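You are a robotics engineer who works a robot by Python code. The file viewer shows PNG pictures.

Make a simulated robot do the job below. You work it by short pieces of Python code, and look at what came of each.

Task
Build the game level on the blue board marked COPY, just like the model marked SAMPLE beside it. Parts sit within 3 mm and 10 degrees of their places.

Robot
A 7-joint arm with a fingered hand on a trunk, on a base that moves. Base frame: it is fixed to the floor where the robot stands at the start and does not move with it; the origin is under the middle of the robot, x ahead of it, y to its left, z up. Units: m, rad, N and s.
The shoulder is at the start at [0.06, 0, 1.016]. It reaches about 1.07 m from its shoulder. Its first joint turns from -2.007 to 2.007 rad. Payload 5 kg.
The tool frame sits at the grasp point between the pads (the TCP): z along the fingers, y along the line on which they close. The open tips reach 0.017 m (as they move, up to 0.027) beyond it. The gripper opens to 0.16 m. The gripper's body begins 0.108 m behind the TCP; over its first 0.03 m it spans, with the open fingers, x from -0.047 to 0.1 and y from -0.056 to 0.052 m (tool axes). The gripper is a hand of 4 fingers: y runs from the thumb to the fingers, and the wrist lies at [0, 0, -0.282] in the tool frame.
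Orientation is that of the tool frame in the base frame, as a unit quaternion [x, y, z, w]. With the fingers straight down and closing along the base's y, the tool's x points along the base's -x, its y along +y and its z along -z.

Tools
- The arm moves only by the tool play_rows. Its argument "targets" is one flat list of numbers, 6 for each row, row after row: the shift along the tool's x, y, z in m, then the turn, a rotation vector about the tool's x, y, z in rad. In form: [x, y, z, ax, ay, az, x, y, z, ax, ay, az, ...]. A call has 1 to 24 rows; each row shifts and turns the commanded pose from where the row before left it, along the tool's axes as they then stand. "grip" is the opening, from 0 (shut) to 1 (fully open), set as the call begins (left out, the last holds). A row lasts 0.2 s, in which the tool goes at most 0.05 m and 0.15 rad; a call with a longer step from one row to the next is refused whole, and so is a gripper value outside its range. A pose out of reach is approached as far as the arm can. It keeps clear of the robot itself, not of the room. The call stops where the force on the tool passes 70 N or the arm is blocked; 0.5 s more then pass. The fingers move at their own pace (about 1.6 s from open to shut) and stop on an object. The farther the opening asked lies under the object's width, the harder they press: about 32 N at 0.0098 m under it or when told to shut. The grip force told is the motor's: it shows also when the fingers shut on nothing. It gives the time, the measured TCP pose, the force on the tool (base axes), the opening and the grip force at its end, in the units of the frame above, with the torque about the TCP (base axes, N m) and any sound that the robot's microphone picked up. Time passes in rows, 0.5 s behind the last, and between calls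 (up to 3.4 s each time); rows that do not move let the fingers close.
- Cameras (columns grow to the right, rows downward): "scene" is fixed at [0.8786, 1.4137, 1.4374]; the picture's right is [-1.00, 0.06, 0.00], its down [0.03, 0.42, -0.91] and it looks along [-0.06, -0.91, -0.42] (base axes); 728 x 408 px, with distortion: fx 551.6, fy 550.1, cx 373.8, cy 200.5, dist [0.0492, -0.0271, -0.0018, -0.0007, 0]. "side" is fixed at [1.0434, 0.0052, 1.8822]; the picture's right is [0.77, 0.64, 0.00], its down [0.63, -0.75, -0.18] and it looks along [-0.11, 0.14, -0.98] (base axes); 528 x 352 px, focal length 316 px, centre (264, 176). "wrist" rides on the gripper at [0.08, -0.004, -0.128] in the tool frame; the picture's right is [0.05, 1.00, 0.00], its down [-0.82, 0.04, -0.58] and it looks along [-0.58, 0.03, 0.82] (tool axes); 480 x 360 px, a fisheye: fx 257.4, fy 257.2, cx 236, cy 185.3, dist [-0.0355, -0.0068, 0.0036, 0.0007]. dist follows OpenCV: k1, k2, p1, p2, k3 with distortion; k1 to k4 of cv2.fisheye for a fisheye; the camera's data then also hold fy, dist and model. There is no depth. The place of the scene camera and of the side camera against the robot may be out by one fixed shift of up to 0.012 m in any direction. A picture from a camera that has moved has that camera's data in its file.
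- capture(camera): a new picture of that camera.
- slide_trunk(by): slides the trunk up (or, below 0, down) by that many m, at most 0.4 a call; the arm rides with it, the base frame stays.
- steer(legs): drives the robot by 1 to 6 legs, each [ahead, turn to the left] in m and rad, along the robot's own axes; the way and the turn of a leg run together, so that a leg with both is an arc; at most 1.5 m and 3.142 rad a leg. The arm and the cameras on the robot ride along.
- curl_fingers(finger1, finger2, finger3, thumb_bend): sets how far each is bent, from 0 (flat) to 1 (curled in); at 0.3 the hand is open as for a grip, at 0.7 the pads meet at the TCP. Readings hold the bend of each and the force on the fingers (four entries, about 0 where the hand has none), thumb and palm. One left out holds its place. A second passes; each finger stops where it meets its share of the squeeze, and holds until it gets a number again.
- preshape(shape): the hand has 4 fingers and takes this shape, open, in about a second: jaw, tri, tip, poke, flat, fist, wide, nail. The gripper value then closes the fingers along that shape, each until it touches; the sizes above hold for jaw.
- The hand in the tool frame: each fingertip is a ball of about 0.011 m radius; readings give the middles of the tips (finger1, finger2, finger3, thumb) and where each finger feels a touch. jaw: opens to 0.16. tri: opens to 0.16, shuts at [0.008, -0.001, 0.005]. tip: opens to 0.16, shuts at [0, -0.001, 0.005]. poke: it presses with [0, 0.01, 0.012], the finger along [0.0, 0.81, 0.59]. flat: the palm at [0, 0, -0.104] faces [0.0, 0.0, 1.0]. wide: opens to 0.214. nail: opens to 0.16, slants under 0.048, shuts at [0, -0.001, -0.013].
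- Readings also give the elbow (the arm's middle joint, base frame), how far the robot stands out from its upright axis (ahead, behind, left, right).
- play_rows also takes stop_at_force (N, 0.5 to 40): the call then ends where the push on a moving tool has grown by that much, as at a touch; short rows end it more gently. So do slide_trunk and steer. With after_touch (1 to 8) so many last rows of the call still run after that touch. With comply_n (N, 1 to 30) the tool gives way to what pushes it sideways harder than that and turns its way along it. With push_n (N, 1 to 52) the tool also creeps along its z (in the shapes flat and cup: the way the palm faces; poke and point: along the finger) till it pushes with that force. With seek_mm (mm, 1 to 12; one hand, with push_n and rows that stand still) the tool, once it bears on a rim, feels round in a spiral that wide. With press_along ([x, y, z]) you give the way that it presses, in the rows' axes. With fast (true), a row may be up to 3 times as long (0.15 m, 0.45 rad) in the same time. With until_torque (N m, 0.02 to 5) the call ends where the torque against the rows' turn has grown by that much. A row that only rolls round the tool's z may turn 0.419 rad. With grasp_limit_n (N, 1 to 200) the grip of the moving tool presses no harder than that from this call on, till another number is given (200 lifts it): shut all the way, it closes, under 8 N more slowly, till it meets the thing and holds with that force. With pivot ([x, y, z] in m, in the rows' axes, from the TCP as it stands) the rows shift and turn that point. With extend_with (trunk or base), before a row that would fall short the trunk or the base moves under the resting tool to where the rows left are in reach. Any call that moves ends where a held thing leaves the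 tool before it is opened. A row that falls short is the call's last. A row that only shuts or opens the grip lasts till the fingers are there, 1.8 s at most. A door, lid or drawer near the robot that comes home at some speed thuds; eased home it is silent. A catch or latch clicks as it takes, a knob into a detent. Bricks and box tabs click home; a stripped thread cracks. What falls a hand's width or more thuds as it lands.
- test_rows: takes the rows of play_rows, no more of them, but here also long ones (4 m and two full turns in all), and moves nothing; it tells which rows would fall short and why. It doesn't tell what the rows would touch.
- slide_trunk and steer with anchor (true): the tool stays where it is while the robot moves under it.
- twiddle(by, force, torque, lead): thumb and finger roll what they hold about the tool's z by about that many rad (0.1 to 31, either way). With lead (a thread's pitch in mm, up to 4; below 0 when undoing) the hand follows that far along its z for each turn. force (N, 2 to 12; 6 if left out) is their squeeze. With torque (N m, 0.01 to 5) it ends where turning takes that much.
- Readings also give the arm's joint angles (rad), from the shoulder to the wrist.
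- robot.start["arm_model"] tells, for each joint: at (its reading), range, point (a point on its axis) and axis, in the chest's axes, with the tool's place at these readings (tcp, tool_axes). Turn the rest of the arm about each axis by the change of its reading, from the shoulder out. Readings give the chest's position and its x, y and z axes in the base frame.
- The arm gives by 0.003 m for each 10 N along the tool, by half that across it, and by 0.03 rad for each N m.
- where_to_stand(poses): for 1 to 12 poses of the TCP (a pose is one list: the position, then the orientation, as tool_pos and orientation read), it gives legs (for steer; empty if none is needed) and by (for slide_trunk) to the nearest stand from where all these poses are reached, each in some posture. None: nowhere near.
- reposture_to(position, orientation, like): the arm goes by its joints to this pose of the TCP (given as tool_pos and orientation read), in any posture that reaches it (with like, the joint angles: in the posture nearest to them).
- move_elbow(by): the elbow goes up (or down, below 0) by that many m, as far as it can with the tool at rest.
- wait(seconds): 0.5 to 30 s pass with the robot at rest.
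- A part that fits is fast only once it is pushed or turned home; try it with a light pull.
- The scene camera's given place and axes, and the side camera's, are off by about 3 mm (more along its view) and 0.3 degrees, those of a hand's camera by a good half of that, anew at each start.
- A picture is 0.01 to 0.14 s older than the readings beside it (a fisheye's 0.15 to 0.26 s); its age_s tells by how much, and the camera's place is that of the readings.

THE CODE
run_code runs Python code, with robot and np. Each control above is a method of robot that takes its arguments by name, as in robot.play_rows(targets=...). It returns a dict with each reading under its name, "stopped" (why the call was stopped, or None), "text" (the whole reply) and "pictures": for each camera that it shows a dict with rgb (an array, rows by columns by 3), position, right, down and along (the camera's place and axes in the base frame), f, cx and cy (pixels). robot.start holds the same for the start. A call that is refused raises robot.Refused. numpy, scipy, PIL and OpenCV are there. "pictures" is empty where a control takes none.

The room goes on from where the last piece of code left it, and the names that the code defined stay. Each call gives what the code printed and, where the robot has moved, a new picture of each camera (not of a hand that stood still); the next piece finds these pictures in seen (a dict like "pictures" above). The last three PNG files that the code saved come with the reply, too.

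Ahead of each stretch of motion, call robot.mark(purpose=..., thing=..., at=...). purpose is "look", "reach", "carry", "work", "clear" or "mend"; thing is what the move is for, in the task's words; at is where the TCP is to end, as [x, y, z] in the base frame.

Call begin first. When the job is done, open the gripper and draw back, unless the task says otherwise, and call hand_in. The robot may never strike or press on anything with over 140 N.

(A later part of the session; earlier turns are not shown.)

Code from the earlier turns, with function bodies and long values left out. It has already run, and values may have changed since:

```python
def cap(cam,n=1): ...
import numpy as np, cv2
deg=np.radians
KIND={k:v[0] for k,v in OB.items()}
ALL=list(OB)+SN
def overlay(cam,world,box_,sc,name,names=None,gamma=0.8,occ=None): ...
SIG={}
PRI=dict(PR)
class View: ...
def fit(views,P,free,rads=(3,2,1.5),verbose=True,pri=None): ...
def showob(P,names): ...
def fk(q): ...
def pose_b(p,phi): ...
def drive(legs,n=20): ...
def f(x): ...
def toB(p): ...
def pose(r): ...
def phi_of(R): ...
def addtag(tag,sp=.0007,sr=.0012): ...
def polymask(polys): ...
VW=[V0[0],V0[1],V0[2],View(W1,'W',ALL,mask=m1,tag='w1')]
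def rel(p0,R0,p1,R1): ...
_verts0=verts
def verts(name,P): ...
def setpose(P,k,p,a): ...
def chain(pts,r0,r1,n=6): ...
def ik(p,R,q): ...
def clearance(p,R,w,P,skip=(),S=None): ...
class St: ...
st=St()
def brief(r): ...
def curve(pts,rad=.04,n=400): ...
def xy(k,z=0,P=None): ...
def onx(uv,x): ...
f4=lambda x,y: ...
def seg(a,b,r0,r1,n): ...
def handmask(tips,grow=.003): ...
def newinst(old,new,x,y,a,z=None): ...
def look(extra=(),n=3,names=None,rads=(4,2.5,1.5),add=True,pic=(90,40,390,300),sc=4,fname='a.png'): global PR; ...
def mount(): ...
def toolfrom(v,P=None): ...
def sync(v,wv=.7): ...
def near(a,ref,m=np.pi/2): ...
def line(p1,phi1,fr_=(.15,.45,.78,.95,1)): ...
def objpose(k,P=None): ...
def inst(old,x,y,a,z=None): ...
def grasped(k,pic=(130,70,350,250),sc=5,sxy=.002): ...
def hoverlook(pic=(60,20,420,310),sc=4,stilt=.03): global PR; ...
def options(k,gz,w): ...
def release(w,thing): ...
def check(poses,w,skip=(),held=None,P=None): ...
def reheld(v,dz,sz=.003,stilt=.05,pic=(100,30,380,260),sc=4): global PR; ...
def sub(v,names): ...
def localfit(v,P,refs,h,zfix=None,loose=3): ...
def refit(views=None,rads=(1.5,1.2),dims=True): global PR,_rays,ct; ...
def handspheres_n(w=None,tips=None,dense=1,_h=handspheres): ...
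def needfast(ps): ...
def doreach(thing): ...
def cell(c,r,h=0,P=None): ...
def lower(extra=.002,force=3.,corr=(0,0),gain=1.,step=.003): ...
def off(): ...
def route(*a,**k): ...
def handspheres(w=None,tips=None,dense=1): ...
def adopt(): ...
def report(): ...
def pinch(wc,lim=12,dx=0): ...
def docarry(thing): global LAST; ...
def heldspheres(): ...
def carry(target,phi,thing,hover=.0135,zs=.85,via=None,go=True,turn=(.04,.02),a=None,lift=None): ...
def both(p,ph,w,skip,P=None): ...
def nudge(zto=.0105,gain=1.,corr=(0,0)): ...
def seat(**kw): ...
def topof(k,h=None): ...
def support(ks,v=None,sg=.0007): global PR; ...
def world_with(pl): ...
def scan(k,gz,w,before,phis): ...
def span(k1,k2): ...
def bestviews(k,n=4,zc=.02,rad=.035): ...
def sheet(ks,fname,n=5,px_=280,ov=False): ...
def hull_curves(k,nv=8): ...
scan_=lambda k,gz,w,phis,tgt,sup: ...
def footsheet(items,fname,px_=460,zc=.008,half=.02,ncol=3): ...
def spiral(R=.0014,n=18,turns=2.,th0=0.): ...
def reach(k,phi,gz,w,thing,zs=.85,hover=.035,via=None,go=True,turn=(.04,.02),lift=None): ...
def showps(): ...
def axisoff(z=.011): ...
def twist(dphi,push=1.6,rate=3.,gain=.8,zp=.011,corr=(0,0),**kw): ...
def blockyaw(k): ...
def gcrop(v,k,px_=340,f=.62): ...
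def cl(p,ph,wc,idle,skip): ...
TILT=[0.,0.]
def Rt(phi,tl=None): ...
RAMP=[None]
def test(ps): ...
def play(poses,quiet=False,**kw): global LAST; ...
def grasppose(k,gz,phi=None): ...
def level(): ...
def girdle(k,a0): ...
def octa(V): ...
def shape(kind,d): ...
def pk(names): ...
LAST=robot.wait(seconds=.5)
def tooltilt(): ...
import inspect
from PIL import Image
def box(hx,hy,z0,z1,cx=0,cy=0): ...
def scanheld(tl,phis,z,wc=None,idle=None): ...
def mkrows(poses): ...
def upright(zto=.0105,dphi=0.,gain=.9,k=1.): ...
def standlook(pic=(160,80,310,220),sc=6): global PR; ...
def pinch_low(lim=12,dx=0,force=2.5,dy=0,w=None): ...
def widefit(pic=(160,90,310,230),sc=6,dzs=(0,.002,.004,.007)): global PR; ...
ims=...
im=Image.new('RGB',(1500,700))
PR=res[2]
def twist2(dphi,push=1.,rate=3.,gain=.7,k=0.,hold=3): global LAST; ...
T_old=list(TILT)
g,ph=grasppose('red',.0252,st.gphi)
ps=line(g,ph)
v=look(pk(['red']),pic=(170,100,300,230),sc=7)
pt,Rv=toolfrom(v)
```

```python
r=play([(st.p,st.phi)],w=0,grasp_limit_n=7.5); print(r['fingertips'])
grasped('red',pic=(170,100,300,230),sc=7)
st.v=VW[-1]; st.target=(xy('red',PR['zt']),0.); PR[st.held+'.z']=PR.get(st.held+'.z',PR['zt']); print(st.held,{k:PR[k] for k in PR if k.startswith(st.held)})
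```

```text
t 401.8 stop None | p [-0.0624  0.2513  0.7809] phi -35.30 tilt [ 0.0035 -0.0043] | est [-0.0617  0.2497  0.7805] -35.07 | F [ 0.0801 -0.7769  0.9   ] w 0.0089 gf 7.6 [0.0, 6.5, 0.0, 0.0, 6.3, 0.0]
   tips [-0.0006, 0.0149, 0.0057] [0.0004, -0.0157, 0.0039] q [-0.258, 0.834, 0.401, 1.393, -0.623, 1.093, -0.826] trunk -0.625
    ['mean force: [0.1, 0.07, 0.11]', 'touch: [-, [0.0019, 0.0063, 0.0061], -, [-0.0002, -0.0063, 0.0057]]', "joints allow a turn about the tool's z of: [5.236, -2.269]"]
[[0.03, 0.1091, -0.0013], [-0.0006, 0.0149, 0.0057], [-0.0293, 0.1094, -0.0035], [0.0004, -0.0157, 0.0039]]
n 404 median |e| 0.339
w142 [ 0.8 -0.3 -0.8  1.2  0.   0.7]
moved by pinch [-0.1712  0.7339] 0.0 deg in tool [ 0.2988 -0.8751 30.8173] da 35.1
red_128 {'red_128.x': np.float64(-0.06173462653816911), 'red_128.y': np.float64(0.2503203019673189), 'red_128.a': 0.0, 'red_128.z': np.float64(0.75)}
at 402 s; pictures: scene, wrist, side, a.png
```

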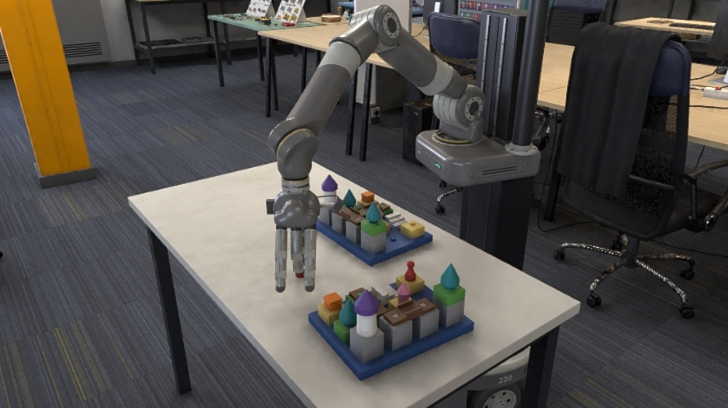

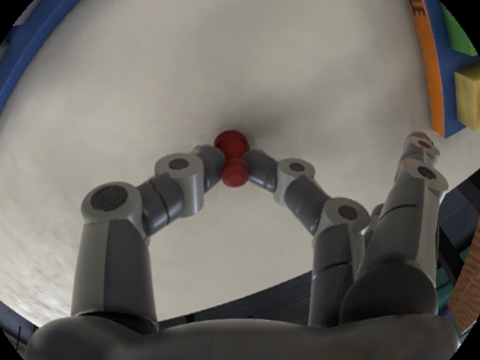

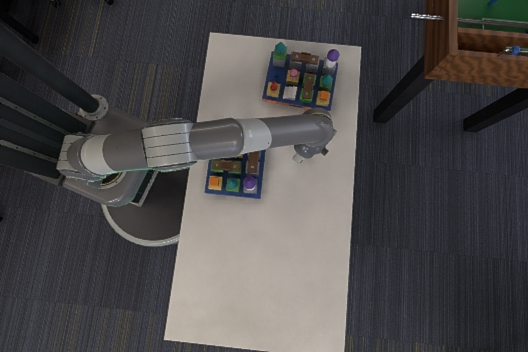

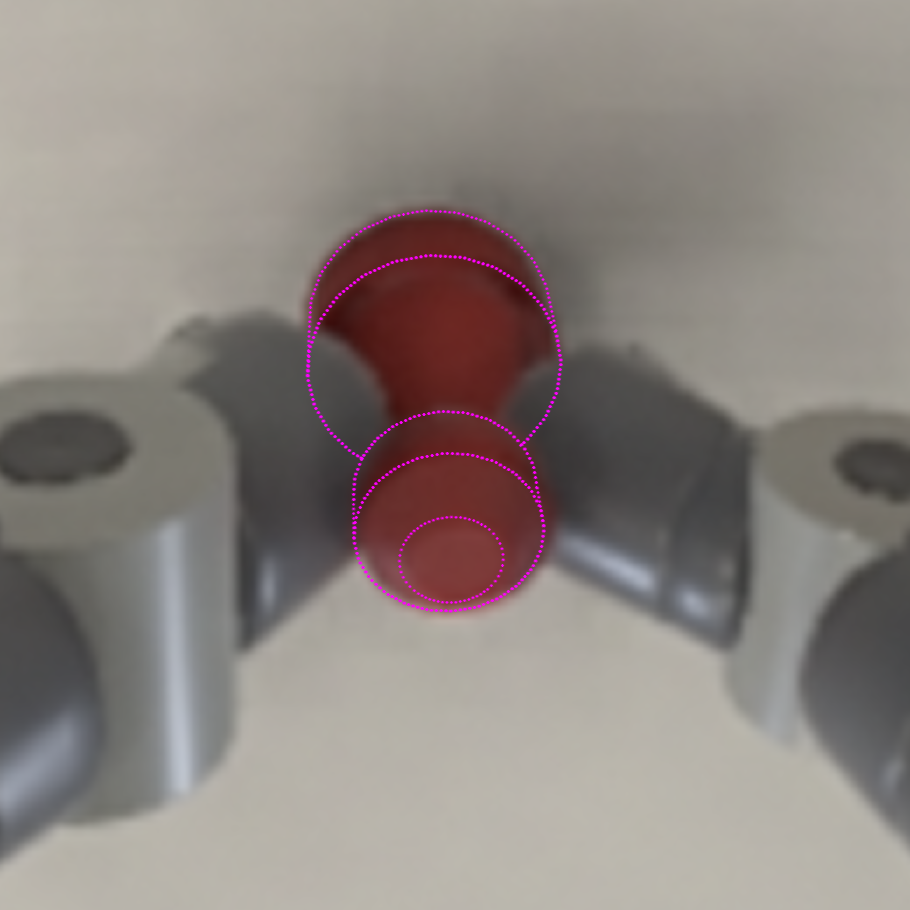

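```python
h=st.held; v=st.v
for e,x,sg in zip(('.z','.rx','.ry'),(PR['zt'],0,0),(.0005,.05,.05)): PR[h+e]=PRI[h+e]=x; SIG[h+e]=sg
PR=fit([View(v.p,'W',[h],ALL,mask=v.mask,tag=v.tag)],PR,pk([h])+[h+e for e in('.z','.rx','.ry')],rads=(3,2,1.5)); adopt()
print(st.int*1000,tooltilt(),[round(fit.sd[h+e]*1000,2) for e in('.x','.y','.z','.rx','.ry')])
overlay(v.cam(PR),{h:verts(h,PR)},(190,115,280,205),9,'a.png')
T_old=list(TILT); tt=tooltilt(); T_new=[T_old[0]-.9*deg(tt[0]),T_old[1]-.9*deg(tt[1])]; TILT[:]=T_new; print(np.degrees(T_new))
tg_=topof('Y3_28')
carry(tg_,-35,'red pawn',zs=.885,lift=.87,via=[np.array([-.075,.13,.945]),np.array([-.087,.02,.945])],hover=.0135,go=False); showps()
TILT[:]=T_old
```

```text
n 123 median |e| 0.181
[ 0.4754 -1.2616 30.6793] [1.421  0.4482] [np.float64(0.16), np.float64(0.21), np.float64(0.45), np.float64(6.73), np.float64(6.17)]
[-4.5789 -0.4033]
18 rows; clear mm: 48 56 63 75 96 94 70 41 19 18 32 48 46 28 14 6:Y3_28 6:Y3_28 6:Y3_28
phi -35.0 a 0.11329843849898329
at the seat:   -35: 10 Y3_28 / 9 Y3_28
[[ -0.061   0.25    0.791 -35.113]
 [ -0.061   0.25    0.808 -35.113]
 [ -0.061   0.25    0.832 -35.113]
 [ -0.062   0.243   0.863 -35.108]
 [ -0.065   0.217   0.891 -35.097]
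 [ -0.069   0.183   0.912 -35.084]
 [ -0.073   0.149   0.932 -35.071]
 [ -0.077   0.111   0.943 -35.058]
 [ -0.081   0.072   0.945 -35.045]
 [ -0.086   0.032   0.942 -35.032]
 [ -0.089  -0.004   0.926 -35.019]
 [ -0.092  -0.033   0.905 -35.007]
 [ -0.093  -0.051   0.882 -35.001]
 [ -0.094  -0.059   0.862 -35.   ]
 [ -0.094  -0.06    0.847 -35.   ]
 [ -0.094  -0.06    0.84  -35.   ]
 [ -0.094  -0.06    0.84  -35.   ]
 [ -0.094  -0.06    0.84  -35.   ]]
at 402 s; pictures: a.png
```

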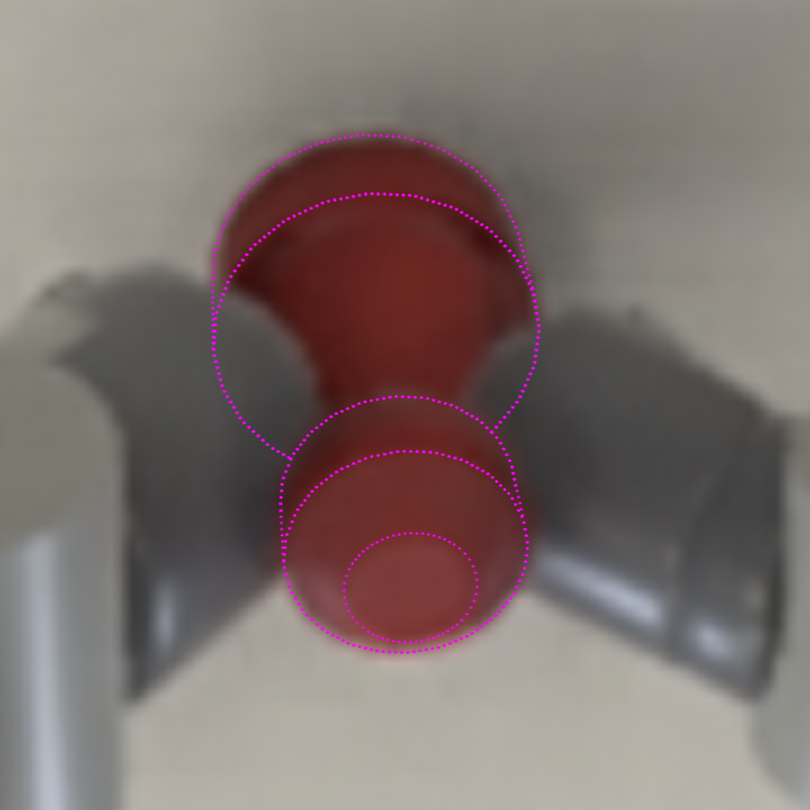

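```python
RAMP[0]=list(TILT); TILT[:]=T_new; test(st.ps)
docarry('red pawn')
support(['Y3_28']); tt_=topof('Y3_28'); print((tt_-st.target[0])*1000); st.target=(tt_,st.target[1]); adopt(); print(off()*1000,tooltilt())
```

```text
every row is in reach

t 405.6 stop None | p [-0.0957 -0.0608  0.8385] phi -34.84 tilt [-0.0002 -0.0045] | est [-0.0944 -0.0604  0.8395] -35.00 | F [-0.4163 -0.0816 -0.2   ] w 0.0086 gf 7.2 [0.0, 6.5, 0.0, 0.0, 6.6, 0.0]
   tips [-0.0006, 0.0149, 0.0057] [0.0004, -0.0157, 0.0039] q [-0.225, 0.122, 0.585, 2.347, -0.258, 0.721, -0.586] trunk -0.625
    ['mean force: [-0.43, 0.12, 0.14]', 'touch: [-, [0.0007, 0.0071, 0.0058], -, [-0.0004, -0.0063, 0.0051]]', "joints allow a turn about the tool's z of: [3.665, -2.967]"]
idle [0.0303, 0.1026, 0.0009]
n 2257 median |e| 0.333
n 133 median |e| 0.154
w143 [ 0.6 -0.1 -1.9 -3.3  0.1 -0. ] held - predicted [-0.45 -0.08  0.22] da 0.0 tilt deg [-1.1  0.1]
held - target [-1.57 -1.01 11.57] yaw 0.4
n 162 median |e| 0.235
Y3_28 moved [0.17 0.04 0.  ] yaw 0.5 sd [np.float64(0.07), np.float64(0.07)]
[0.1681 0.0369 0.    ]
[-1.734  -1.0425 11.5668] [0.5167 0.959 ]
at 406 s; pictures: scene, wrist, side, a.png
```

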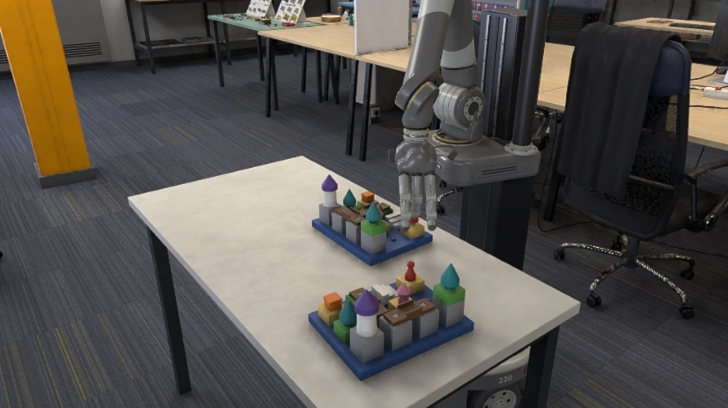

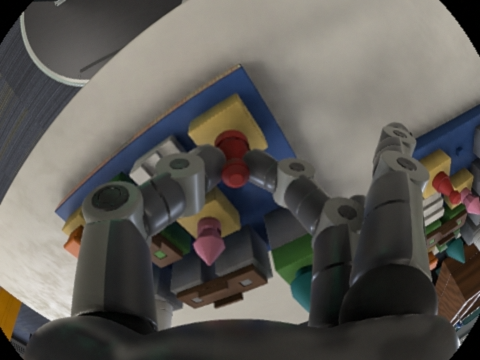

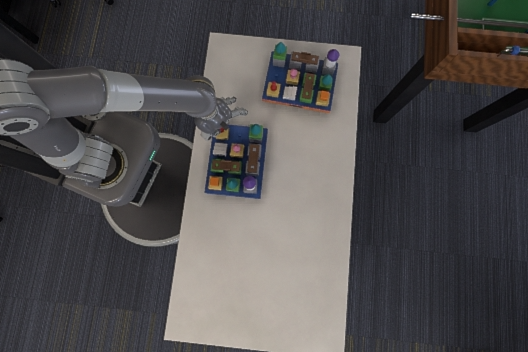

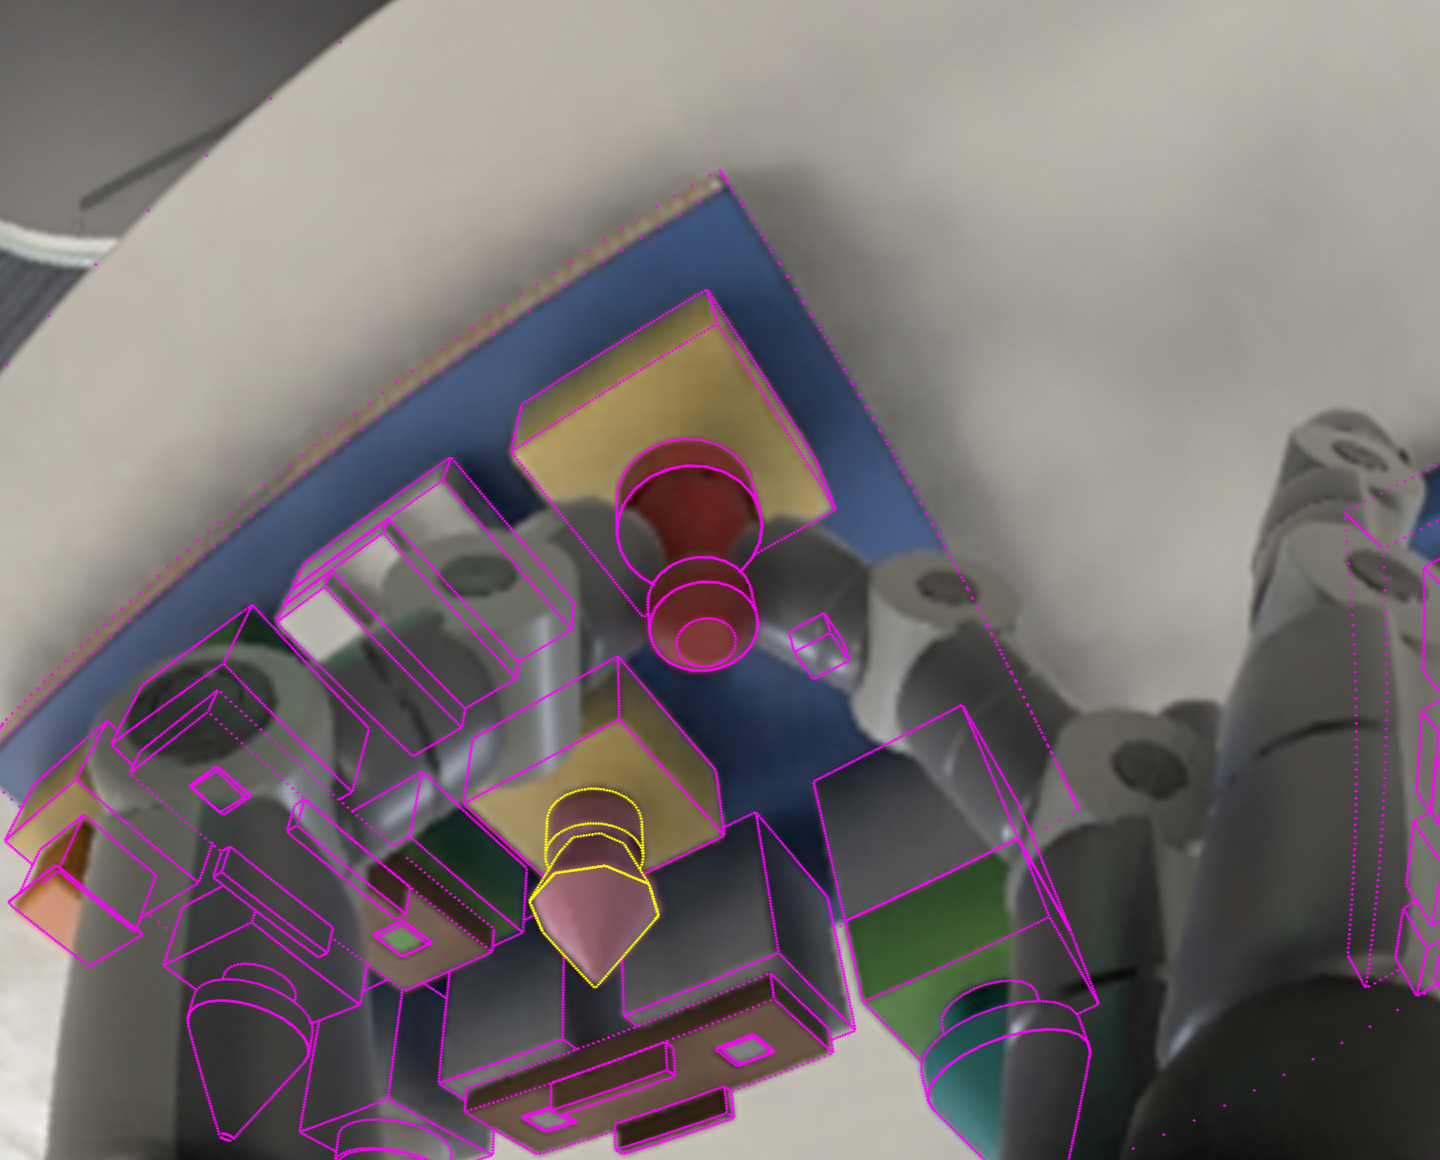

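```python
d_=-off(); d_[:2]*=.9
ps=[(st.p+[d_[0],d_[1],-z],st.phi) for z in(.0003,.001,.002,.005,.008,-d_[2])]
r=play(ps,stop_at_force=1.8); st.v=hoverlook(pic=(150,70,320,230),sc=6); adopt(); print(tooltilt(),st.int*1000)
```

```text
t 407.9 stop stopped in row 6: the force on the tool changed by as much as was asked; the commanded pose now lies on the row's line, as far along as the tool got | p [-0.0935 -0.0592  0.8329] phi -34.84 tilt [-0.0002 -0.0045] | est [-0.0935 -0.0592  0.8329] -34.84 | F [ 0.0544 -0.2776  0.2   ] w 0.0085 gf 7.5 [0.1, 6.6, 0.1, 0.1, 7.0, 0.0]
   tips [-0.0006, 0.0149, 0.0057] [0.0004, -0.0157, 0.0039] q [-0.225, 0.138, 0.578, 2.351, -0.267, 0.702, -0.576] trunk -0.625
    ['touch: [-, [0.0018, 0.0072, 0.0073], -, [0.0005, -0.0062, 0.0059]]', "joints allow a turn about the tool's z of: [3.665, -3.142]", "stopped in row 6: the force on the tool changed by as much as was asked; the commanded pose now lies on the row's line, as far along as the tool got"]
n 2232 median |e| 0.355
n 135 median |e| 0.169
w144 [ 1.  -0.9 -1.5 -2.4 -0.6  2.4] held - predicted [-0.21 -0.29  0.17] da 0.0 tilt deg [-1.5  0.5]
held - target [0.35 0.34 5.47] yaw 0.4
[0.4851 1.5014] [ 1.1488 -0.9021 30.3019]
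at 408 s; pictures: scene, wrist, side, a.png
```

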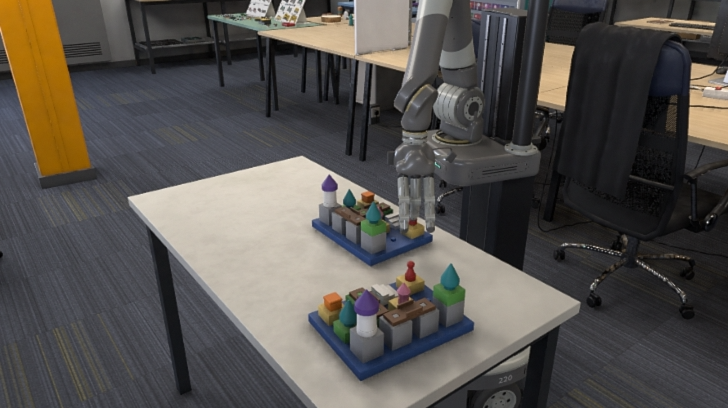

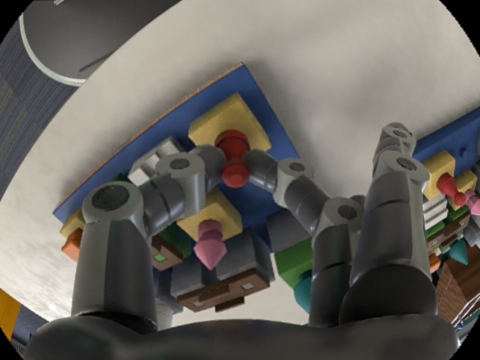

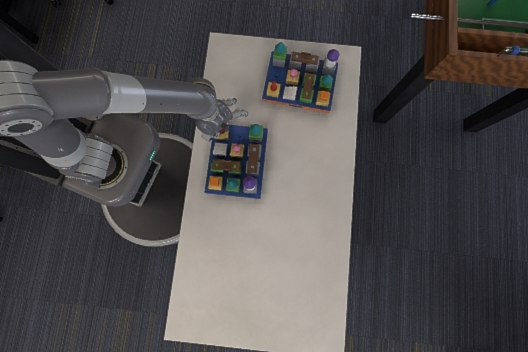

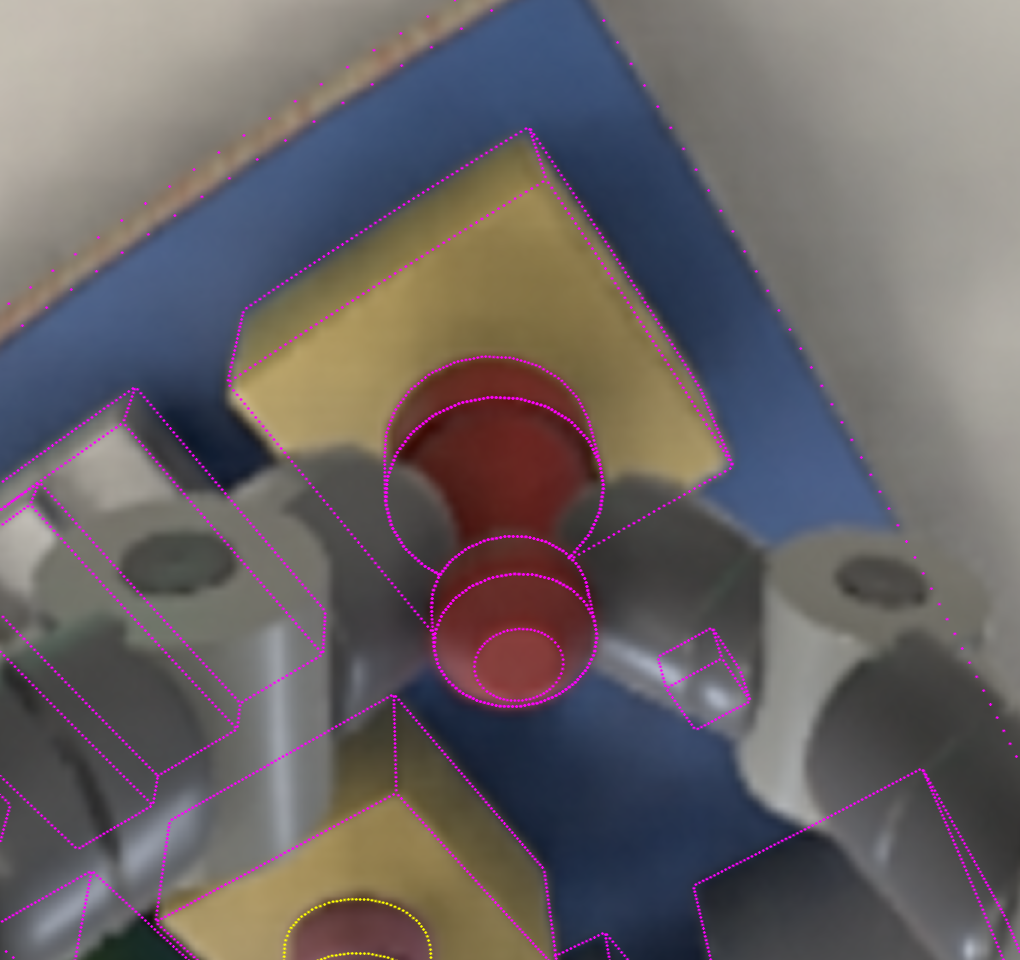

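```python
blockyaw('Y3_28'); d_=-off(); d_[:2]*=.6
ps=[(st.p+[d_[0],d_[1],d_[2]*f],st.phi) for f in(.15,.45,.8,1.1)]
r=play(ps,stop_at_force=2.2); st.v=hoverlook(pic=(150,70,320,230),sc=6); adopt(); print(tooltilt(),st.int*1000); blockyaw('Y3_28');
```

```text
Y3_28 [0.28 0.43 0.  ] yaw 2.2
t 409.6 stop stopped in row 4: the force on the tool changed by as much as was asked; the commanded pose now lies on the row's line, as far along as the tool got | p [-0.0933 -0.0592  0.8261] phi -34.84 tilt [-0.0002 -0.0045] | est [-0.0933 -0.0592  0.8261] -34.84 | F [ 0.5523 -0.6123  1.3   ] w 0.0085 gf 7.2 [0.0, 6.9, 0.0, 0.0, 7.2, 0.0]
   tips [-0.0006, 0.0149, 0.0057] [0.0004, -0.0157, 0.0039] q [-0.232, 0.154, 0.574, 2.356, -0.278, 0.679, -0.553] trunk -0.625
    ['touch: [-, [0.0006, 0.007, 0.0063], -, [0.0, -0.0058, 0.0063]]', "joints allow a turn about the tool's z of: [3.665, -3.142]", "stopped in row 4: the force on the tool changed by as much as was asked; the commanded pose now lies on the row's line, as far along as the tool got"]
n 2108 median |e| 0.39
n 120 median |e| 0.17
w145 [ 1.5  0.2  0.3 -1.2  0.9  2. ] held - predicted [0.13 0.05 0.12] da 0.0 tilt deg [-1.2  0.4]
held - target [ 0.39  0.16 -0.44] yaw 0.4
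[0.3837 1.1795] [ 1.0355 -0.9665 30.1825]
Y3_28 [0.22 0.34 0.  ] yaw 2.8
at 410 s; pictures: scene, wrist, side, a.png
```

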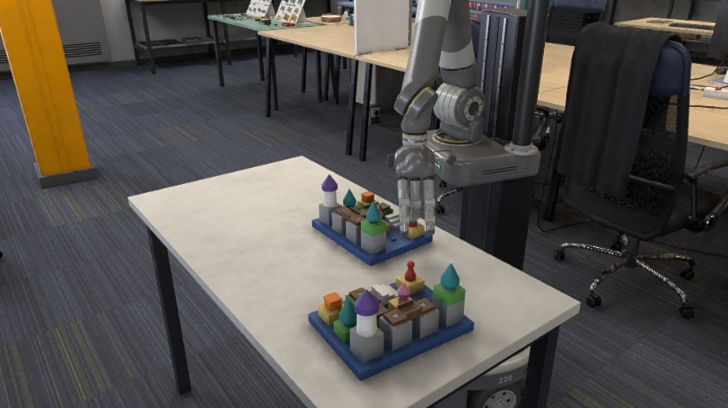

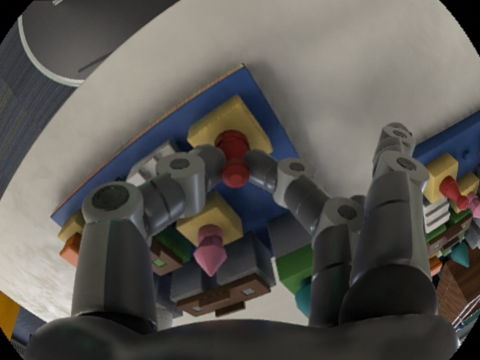

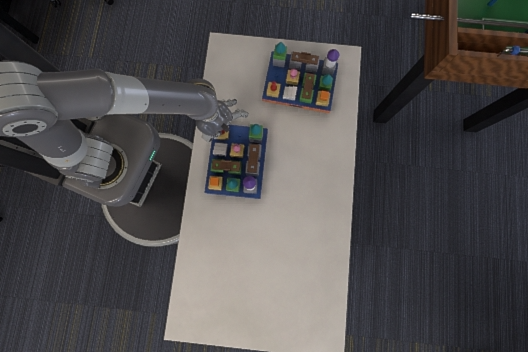

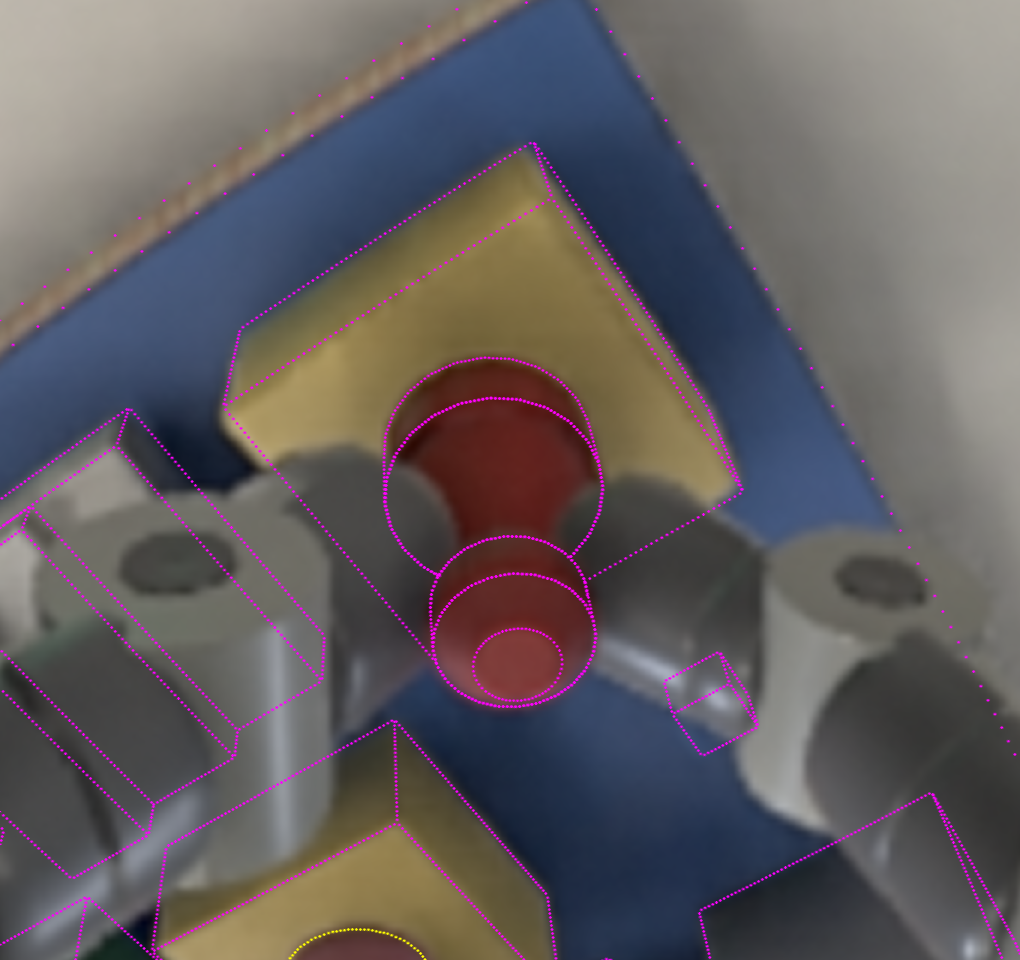

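```python
release(.034,'red pawn'); kr=st.last; st.held=kr; PR[kr+'.rx']=PR[kr+'.ry']=0.; standlook(pic=(150,70,320,230),sc=6); st.held=None
end=np.array([-.10,-.135,.99])
ps=route([np.r_[st.p[:2],.93],end],deg(-15),turn=(.07,.01),v0=.01,v1=.006)
st.ps=ps; showps()
pp=[(st.p,st.phi)]+ps
for tt_ in np.arange(0,1.8,.1):
    i_=np.clip((tt_-.3)/.2,0,len(ps)-1e-6); k_=int(i_); f_=i_-k_; q=pp[k_][0]*(1-f_)+pp[k_+1][0]*f_; ph=pp[k_][1]*(1-f_)+pp[k_+1][1]*f_
    w_=min(.16,.034+.1*tt_); c_=clearance(q,Rt(ph),w_,PR,()); print('%.1f w %.0f z %.3f: %.0f %s'%(tt_,w_*1000,q[2],c_[0]*1000,c_[1]))
test(ps)
```

```text
t 411.3 stop None | p [-0.0934 -0.0592  0.8257] phi -34.84 tilt [-0.0002 -0.0045] | est [-0.093  -0.0594  0.8258] -34.74 | F [0.5008 0.3863 0.9   ] w 0.0331 gf 0.0 [0.1, 0.0, 0.0, 0.1, 0.0, 0.0]
   tips [0.0, 0.0274, 0.0062] [0.0001, -0.0297, 0.0034] q [-0.232, 0.154, 0.574, 2.356, -0.279, 0.679, -0.552] trunk -0.625
    ['mean force: [0.02, 0.02, 0.65]', "joints allow a turn about the tool's z of: [3.665, -3.142]"]
idle [0.0301, 0.1162, -0.0064]
n 2130 median |e| 0.382
n 312 median |e| 0.202
held - target [ 0.01 -0.17  0.84] a 0.1 tilt [-0.3  0.1] int [ 1.4283 -0.8527 28.4796]
[[ -0.093  -0.06    0.838 -34.706]
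 [ -0.093  -0.06    0.857 -34.706]
 [ -0.093  -0.06    0.882 -34.706]
 [ -0.093  -0.063   0.914 -32.59 ]
 [ -0.095  -0.079   0.944 -25.742]
 [ -0.097  -0.1     0.962 -20.153]
 [ -0.098  -0.117   0.976 -15.978]
 [ -0.099  -0.128   0.985 -15.   ]
 [ -0.1    -0.135   0.99  -15.   ]
 [ -0.1    -0.135   0.99  -15.   ]
 [ -0.1    -0.135   0.99  -15.   ]]
0.0 w 34 z 0.825: 8 red_132
0.1 w 44 z 0.825: 10 Y3_28
0.2 w 54 z 0.825: 14 Y3_28
0.3 w 64 z 0.825: 17 stairs_19
0.4 w 74 z 0.832: 20 stairs_19
0.5 w 84 z 0.838: 25 stairs_19
0.6 w 94 z 0.847: 31 stairs_19
0.7 w 104 z 0.857: 39 stairs_19
0.8 w 114 z 0.870: 51 stairs_19
0.9 w 124 z 0.882: 63 stairs_19
1.0 w 134 z 0.898: 76 tree1_127
1.1 w 144 z 0.914: 88 tree1_127
1.2 w 154 z 0.929: 106 tree1_127
1.3 w 160 z 0.944: 122 br2_71
1.4 w 160 z 0.953: 130 red_132
1.5 w 160 z 0.962: 139 red_132
1.6 w 160 z 0.969: 147 red_132
1.7 w 160 z 0.976: 155 red_132
every row is in reach
at 411 s; pictures: scene, wrist, side, a.png
```

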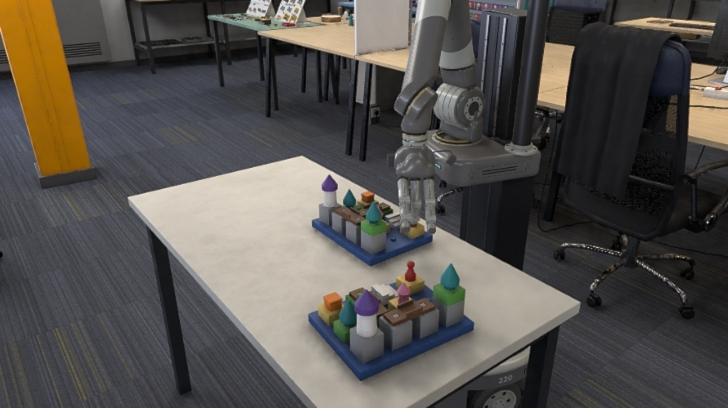

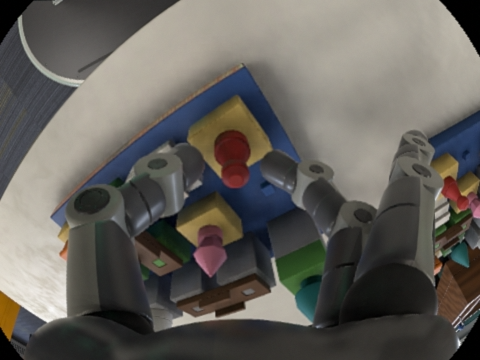

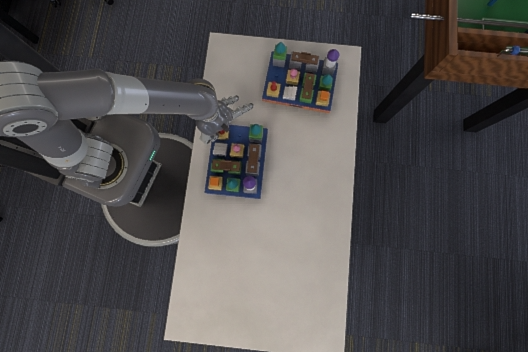

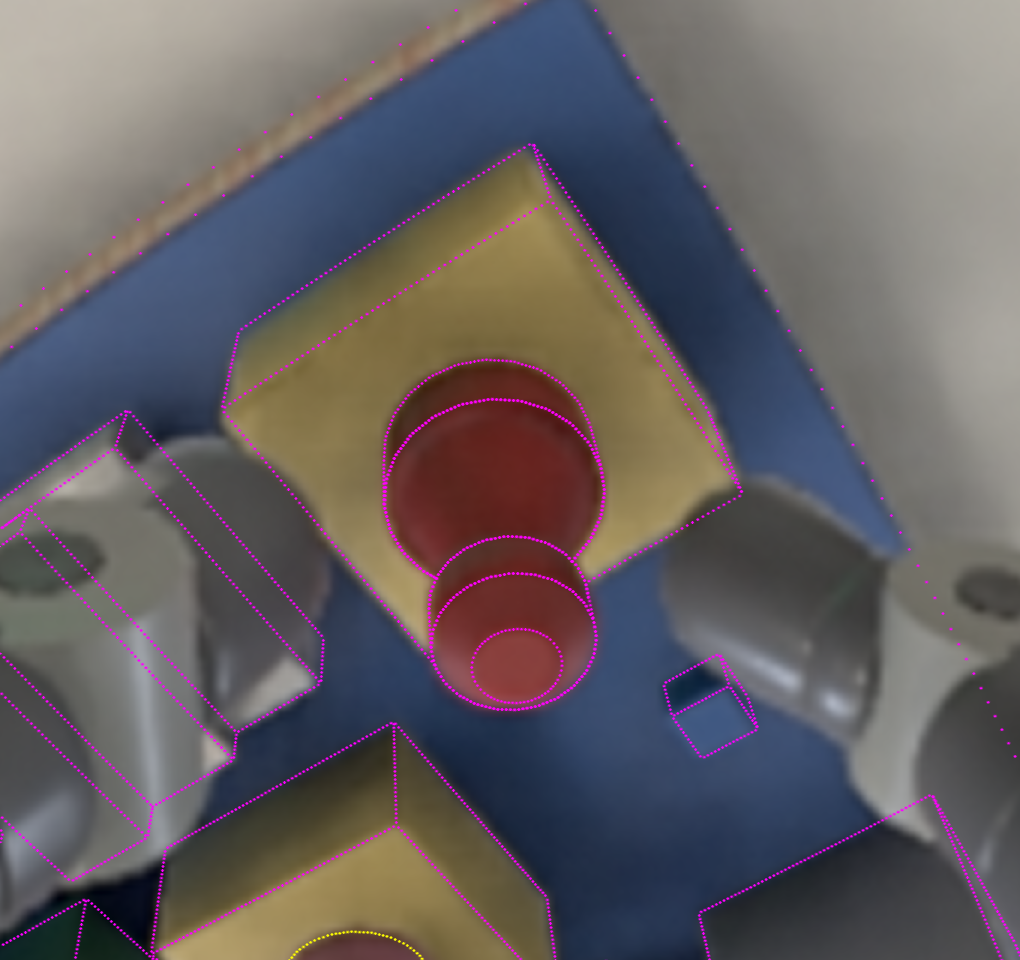

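```python
end=np.array([-.10,-.09,.985])
ps=route([np.r_[st.p[:2],.94],end],st.phi,v0=.01,v1=.006); test(ps)
robot.mark(purpose='clear',thing='red pawn',at=toB(end))
r=play(ps,w=.16)
v=look(pic=(60,20,420,310),sc=4)
```

```text
every row is in reach

t 413.5 stop None | p [-0.0989 -0.0887  0.9878] phi -34.84 tilt [ 0.0037 -0.0023] | est [-0.0997 -0.0896  0.9858] -34.71 | F [-0.1116 -0.166  -0.4   ] w 0.1593 gf 0.0 [0.0, 0.0, 0.0, 0.0, 0.1, 0.0]
   tips [0.0005, 0.0908, 0.0057] [-0.0002, -0.0929, 0.004] q [-0.213, -0.234, 0.543, 2.218, -0.171, 1.241, -0.934] trunk -0.625
    ['mean force: [-0.05, -0.71, 0.32]', "joints allow a turn about the tool's z of: [0.873, -2.094]"]
n 3487 median |e| 0.294
w147 [ 1.  -0.5 -2.7  1.3  0.7  0.5]
at 414 s; pictures: scene, wrist, side, a.png
```

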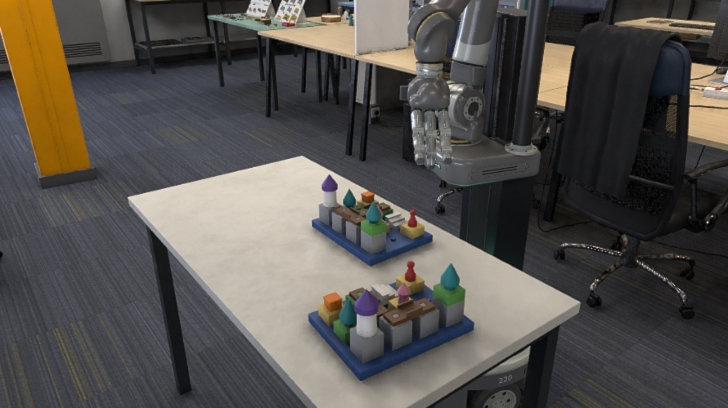

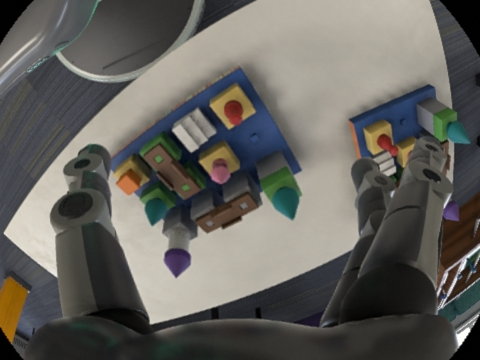

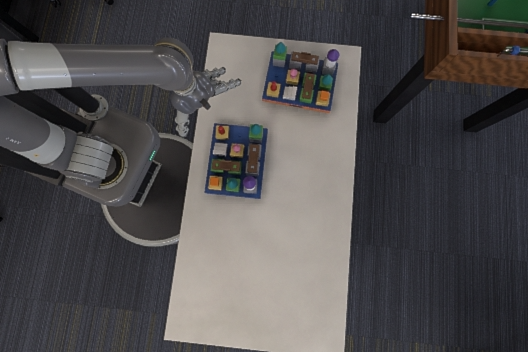

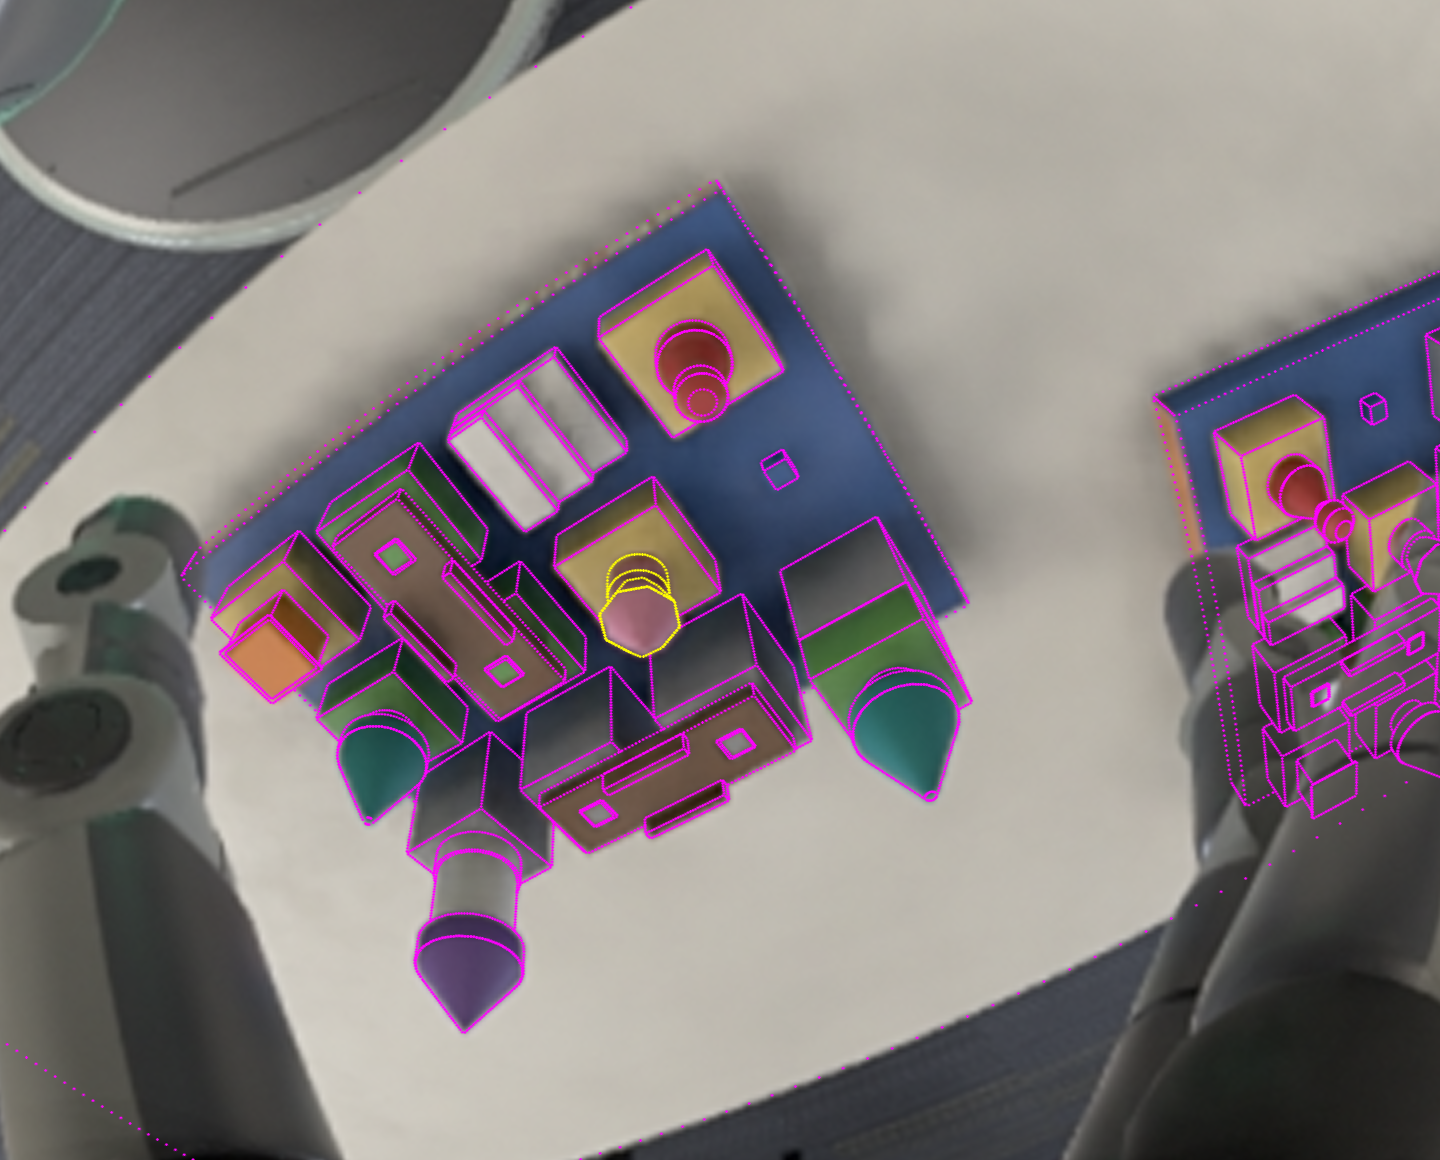

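```python
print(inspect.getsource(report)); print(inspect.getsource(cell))
Sp=cap('scene',10); Dp=cap('side',10); Wp=cap('wrist',8)
vS=View(Sp,'S',ALL,ALL); vD=View(Dp,'D',ALL,ALL); vW=View(Wp,'W',ALL,ALL,mask=v.mask,tag=v.tag)
mine=[k for k in ALL if k not in('table','copy','sample') and not k.startswith('s_')]; theirs=[k for k in ALL if k.startswith('s_')]
print(len(mine),len(theirs))
SIG0=dict(SIG); P=dict(PR); free=[]
for k in mine:
    for e,sg in (('.x',.003),('.y',.003),('.z',.003),('.a',.15)):
        if k+e not in P: P[k+e]=objpose(k)[0][2]
        PRI[k+e]=P[k+e]; SIG[k+e]=sg; free.append(k+e)
PF=fit([vW,vS,vD],P,free+[v.tag+'.%d'%i for i in range(6)],rads=(3,2,1.5))
def inboard(k,b,P):
    p,R=objpose(k,P); pb,Rb=objpose(b,P); return Rb.T@(p-pb), np.degrees(np.arctan2((Rb.T@R)[1,0],(Rb.T@R)[0,0]))
for k in mine:
    p,a=inboard(k,'copy',PF)
    c_=[(np.linalg.norm(inboard(s,'sample',PR)[0]-p),s) for s in theirs if KIND[s]==KIND[k]]; s=min(c_)[1]; ps_,as_=inboard(s,'sample',PR)
    per={'stairs':360,'bridge':180,'low':90,'tall':90,'chest':90,'pink':45}.get(KIND[k])
    print('%-10s %-9s d mm %s |%.1f| yaw %s'%(k,s,((p-ps_)*1000).round(1),np.linalg.norm(p-ps_)*1000,'round' if per is None else '%.1f'%((a-as_+per/2)%per-per/2)))
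ims=[Image.fromarray(np.clip(Sp['rgb'],0,255).astype('uint8')).crop(b_).resize((900,700),Image.LANCZOS) for b_ in((300,160,444,272),(298,246,482,389))]
im=Image.new('RGB',(1800,700)); im.paste(ims[0],(0,0)); im.paste(ims[1],(900,0)); im.save('a.png')
Image.fromarray(np.clip(Dp['rgb'],0,255).astype('uint8')).crop((190,30,370,210)).resize((1080,1080),Image.LANCZOS).save('b.png')
```

```text
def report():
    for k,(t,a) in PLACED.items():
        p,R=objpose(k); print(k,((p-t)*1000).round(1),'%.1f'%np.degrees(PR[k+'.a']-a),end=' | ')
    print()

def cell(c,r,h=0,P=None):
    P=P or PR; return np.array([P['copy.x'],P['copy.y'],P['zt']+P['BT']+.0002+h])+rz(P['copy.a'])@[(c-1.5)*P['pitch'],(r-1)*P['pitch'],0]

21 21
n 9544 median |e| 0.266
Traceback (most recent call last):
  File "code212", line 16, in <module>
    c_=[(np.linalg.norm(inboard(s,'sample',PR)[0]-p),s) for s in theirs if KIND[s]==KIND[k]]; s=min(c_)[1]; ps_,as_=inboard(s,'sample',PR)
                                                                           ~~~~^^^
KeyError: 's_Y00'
at 414 s; pictures: none, as the robot has not moved
```

```python
pair={'Y3_28':'s_Y00','stairs_19':'s_st10','Y2_14':'s_Y30','Y1_23':'s_Y11'}
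def inboard(k,b,P):
    p,R=objpose(k,P); pb,Rb=objpose(b,P); return Rb.T@(p-pb), np.degrees(np.arctan2((Rb.T@R)[1,0],(Rb.T@R)[0,0]))
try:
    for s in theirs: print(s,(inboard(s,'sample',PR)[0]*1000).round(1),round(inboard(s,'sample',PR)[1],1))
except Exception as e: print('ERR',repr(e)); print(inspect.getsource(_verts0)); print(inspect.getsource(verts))
ims=[Image.fromarray(np.clip(Sp['rgb'],0,255).astype('uint8')).crop(b_).resize((900,700),Image.LANCZOS) for b_ in((300,160,444,272),(298,246,482,389))]
im=Image.new('RGB',(1800,700)); im.paste(ims[0],(0,0)); im.paste(ims[1],(900,0)); im.save('a.png')
Image.fromarray(np.clip(Dp['rgb'],0,255).astype('uint8')).crop((190,30,370,210)).resize((1080,1080),Image.LANCZOS).save('b.png')
```

```text
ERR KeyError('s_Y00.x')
at 414 s; pictures: a.png, b.png
```

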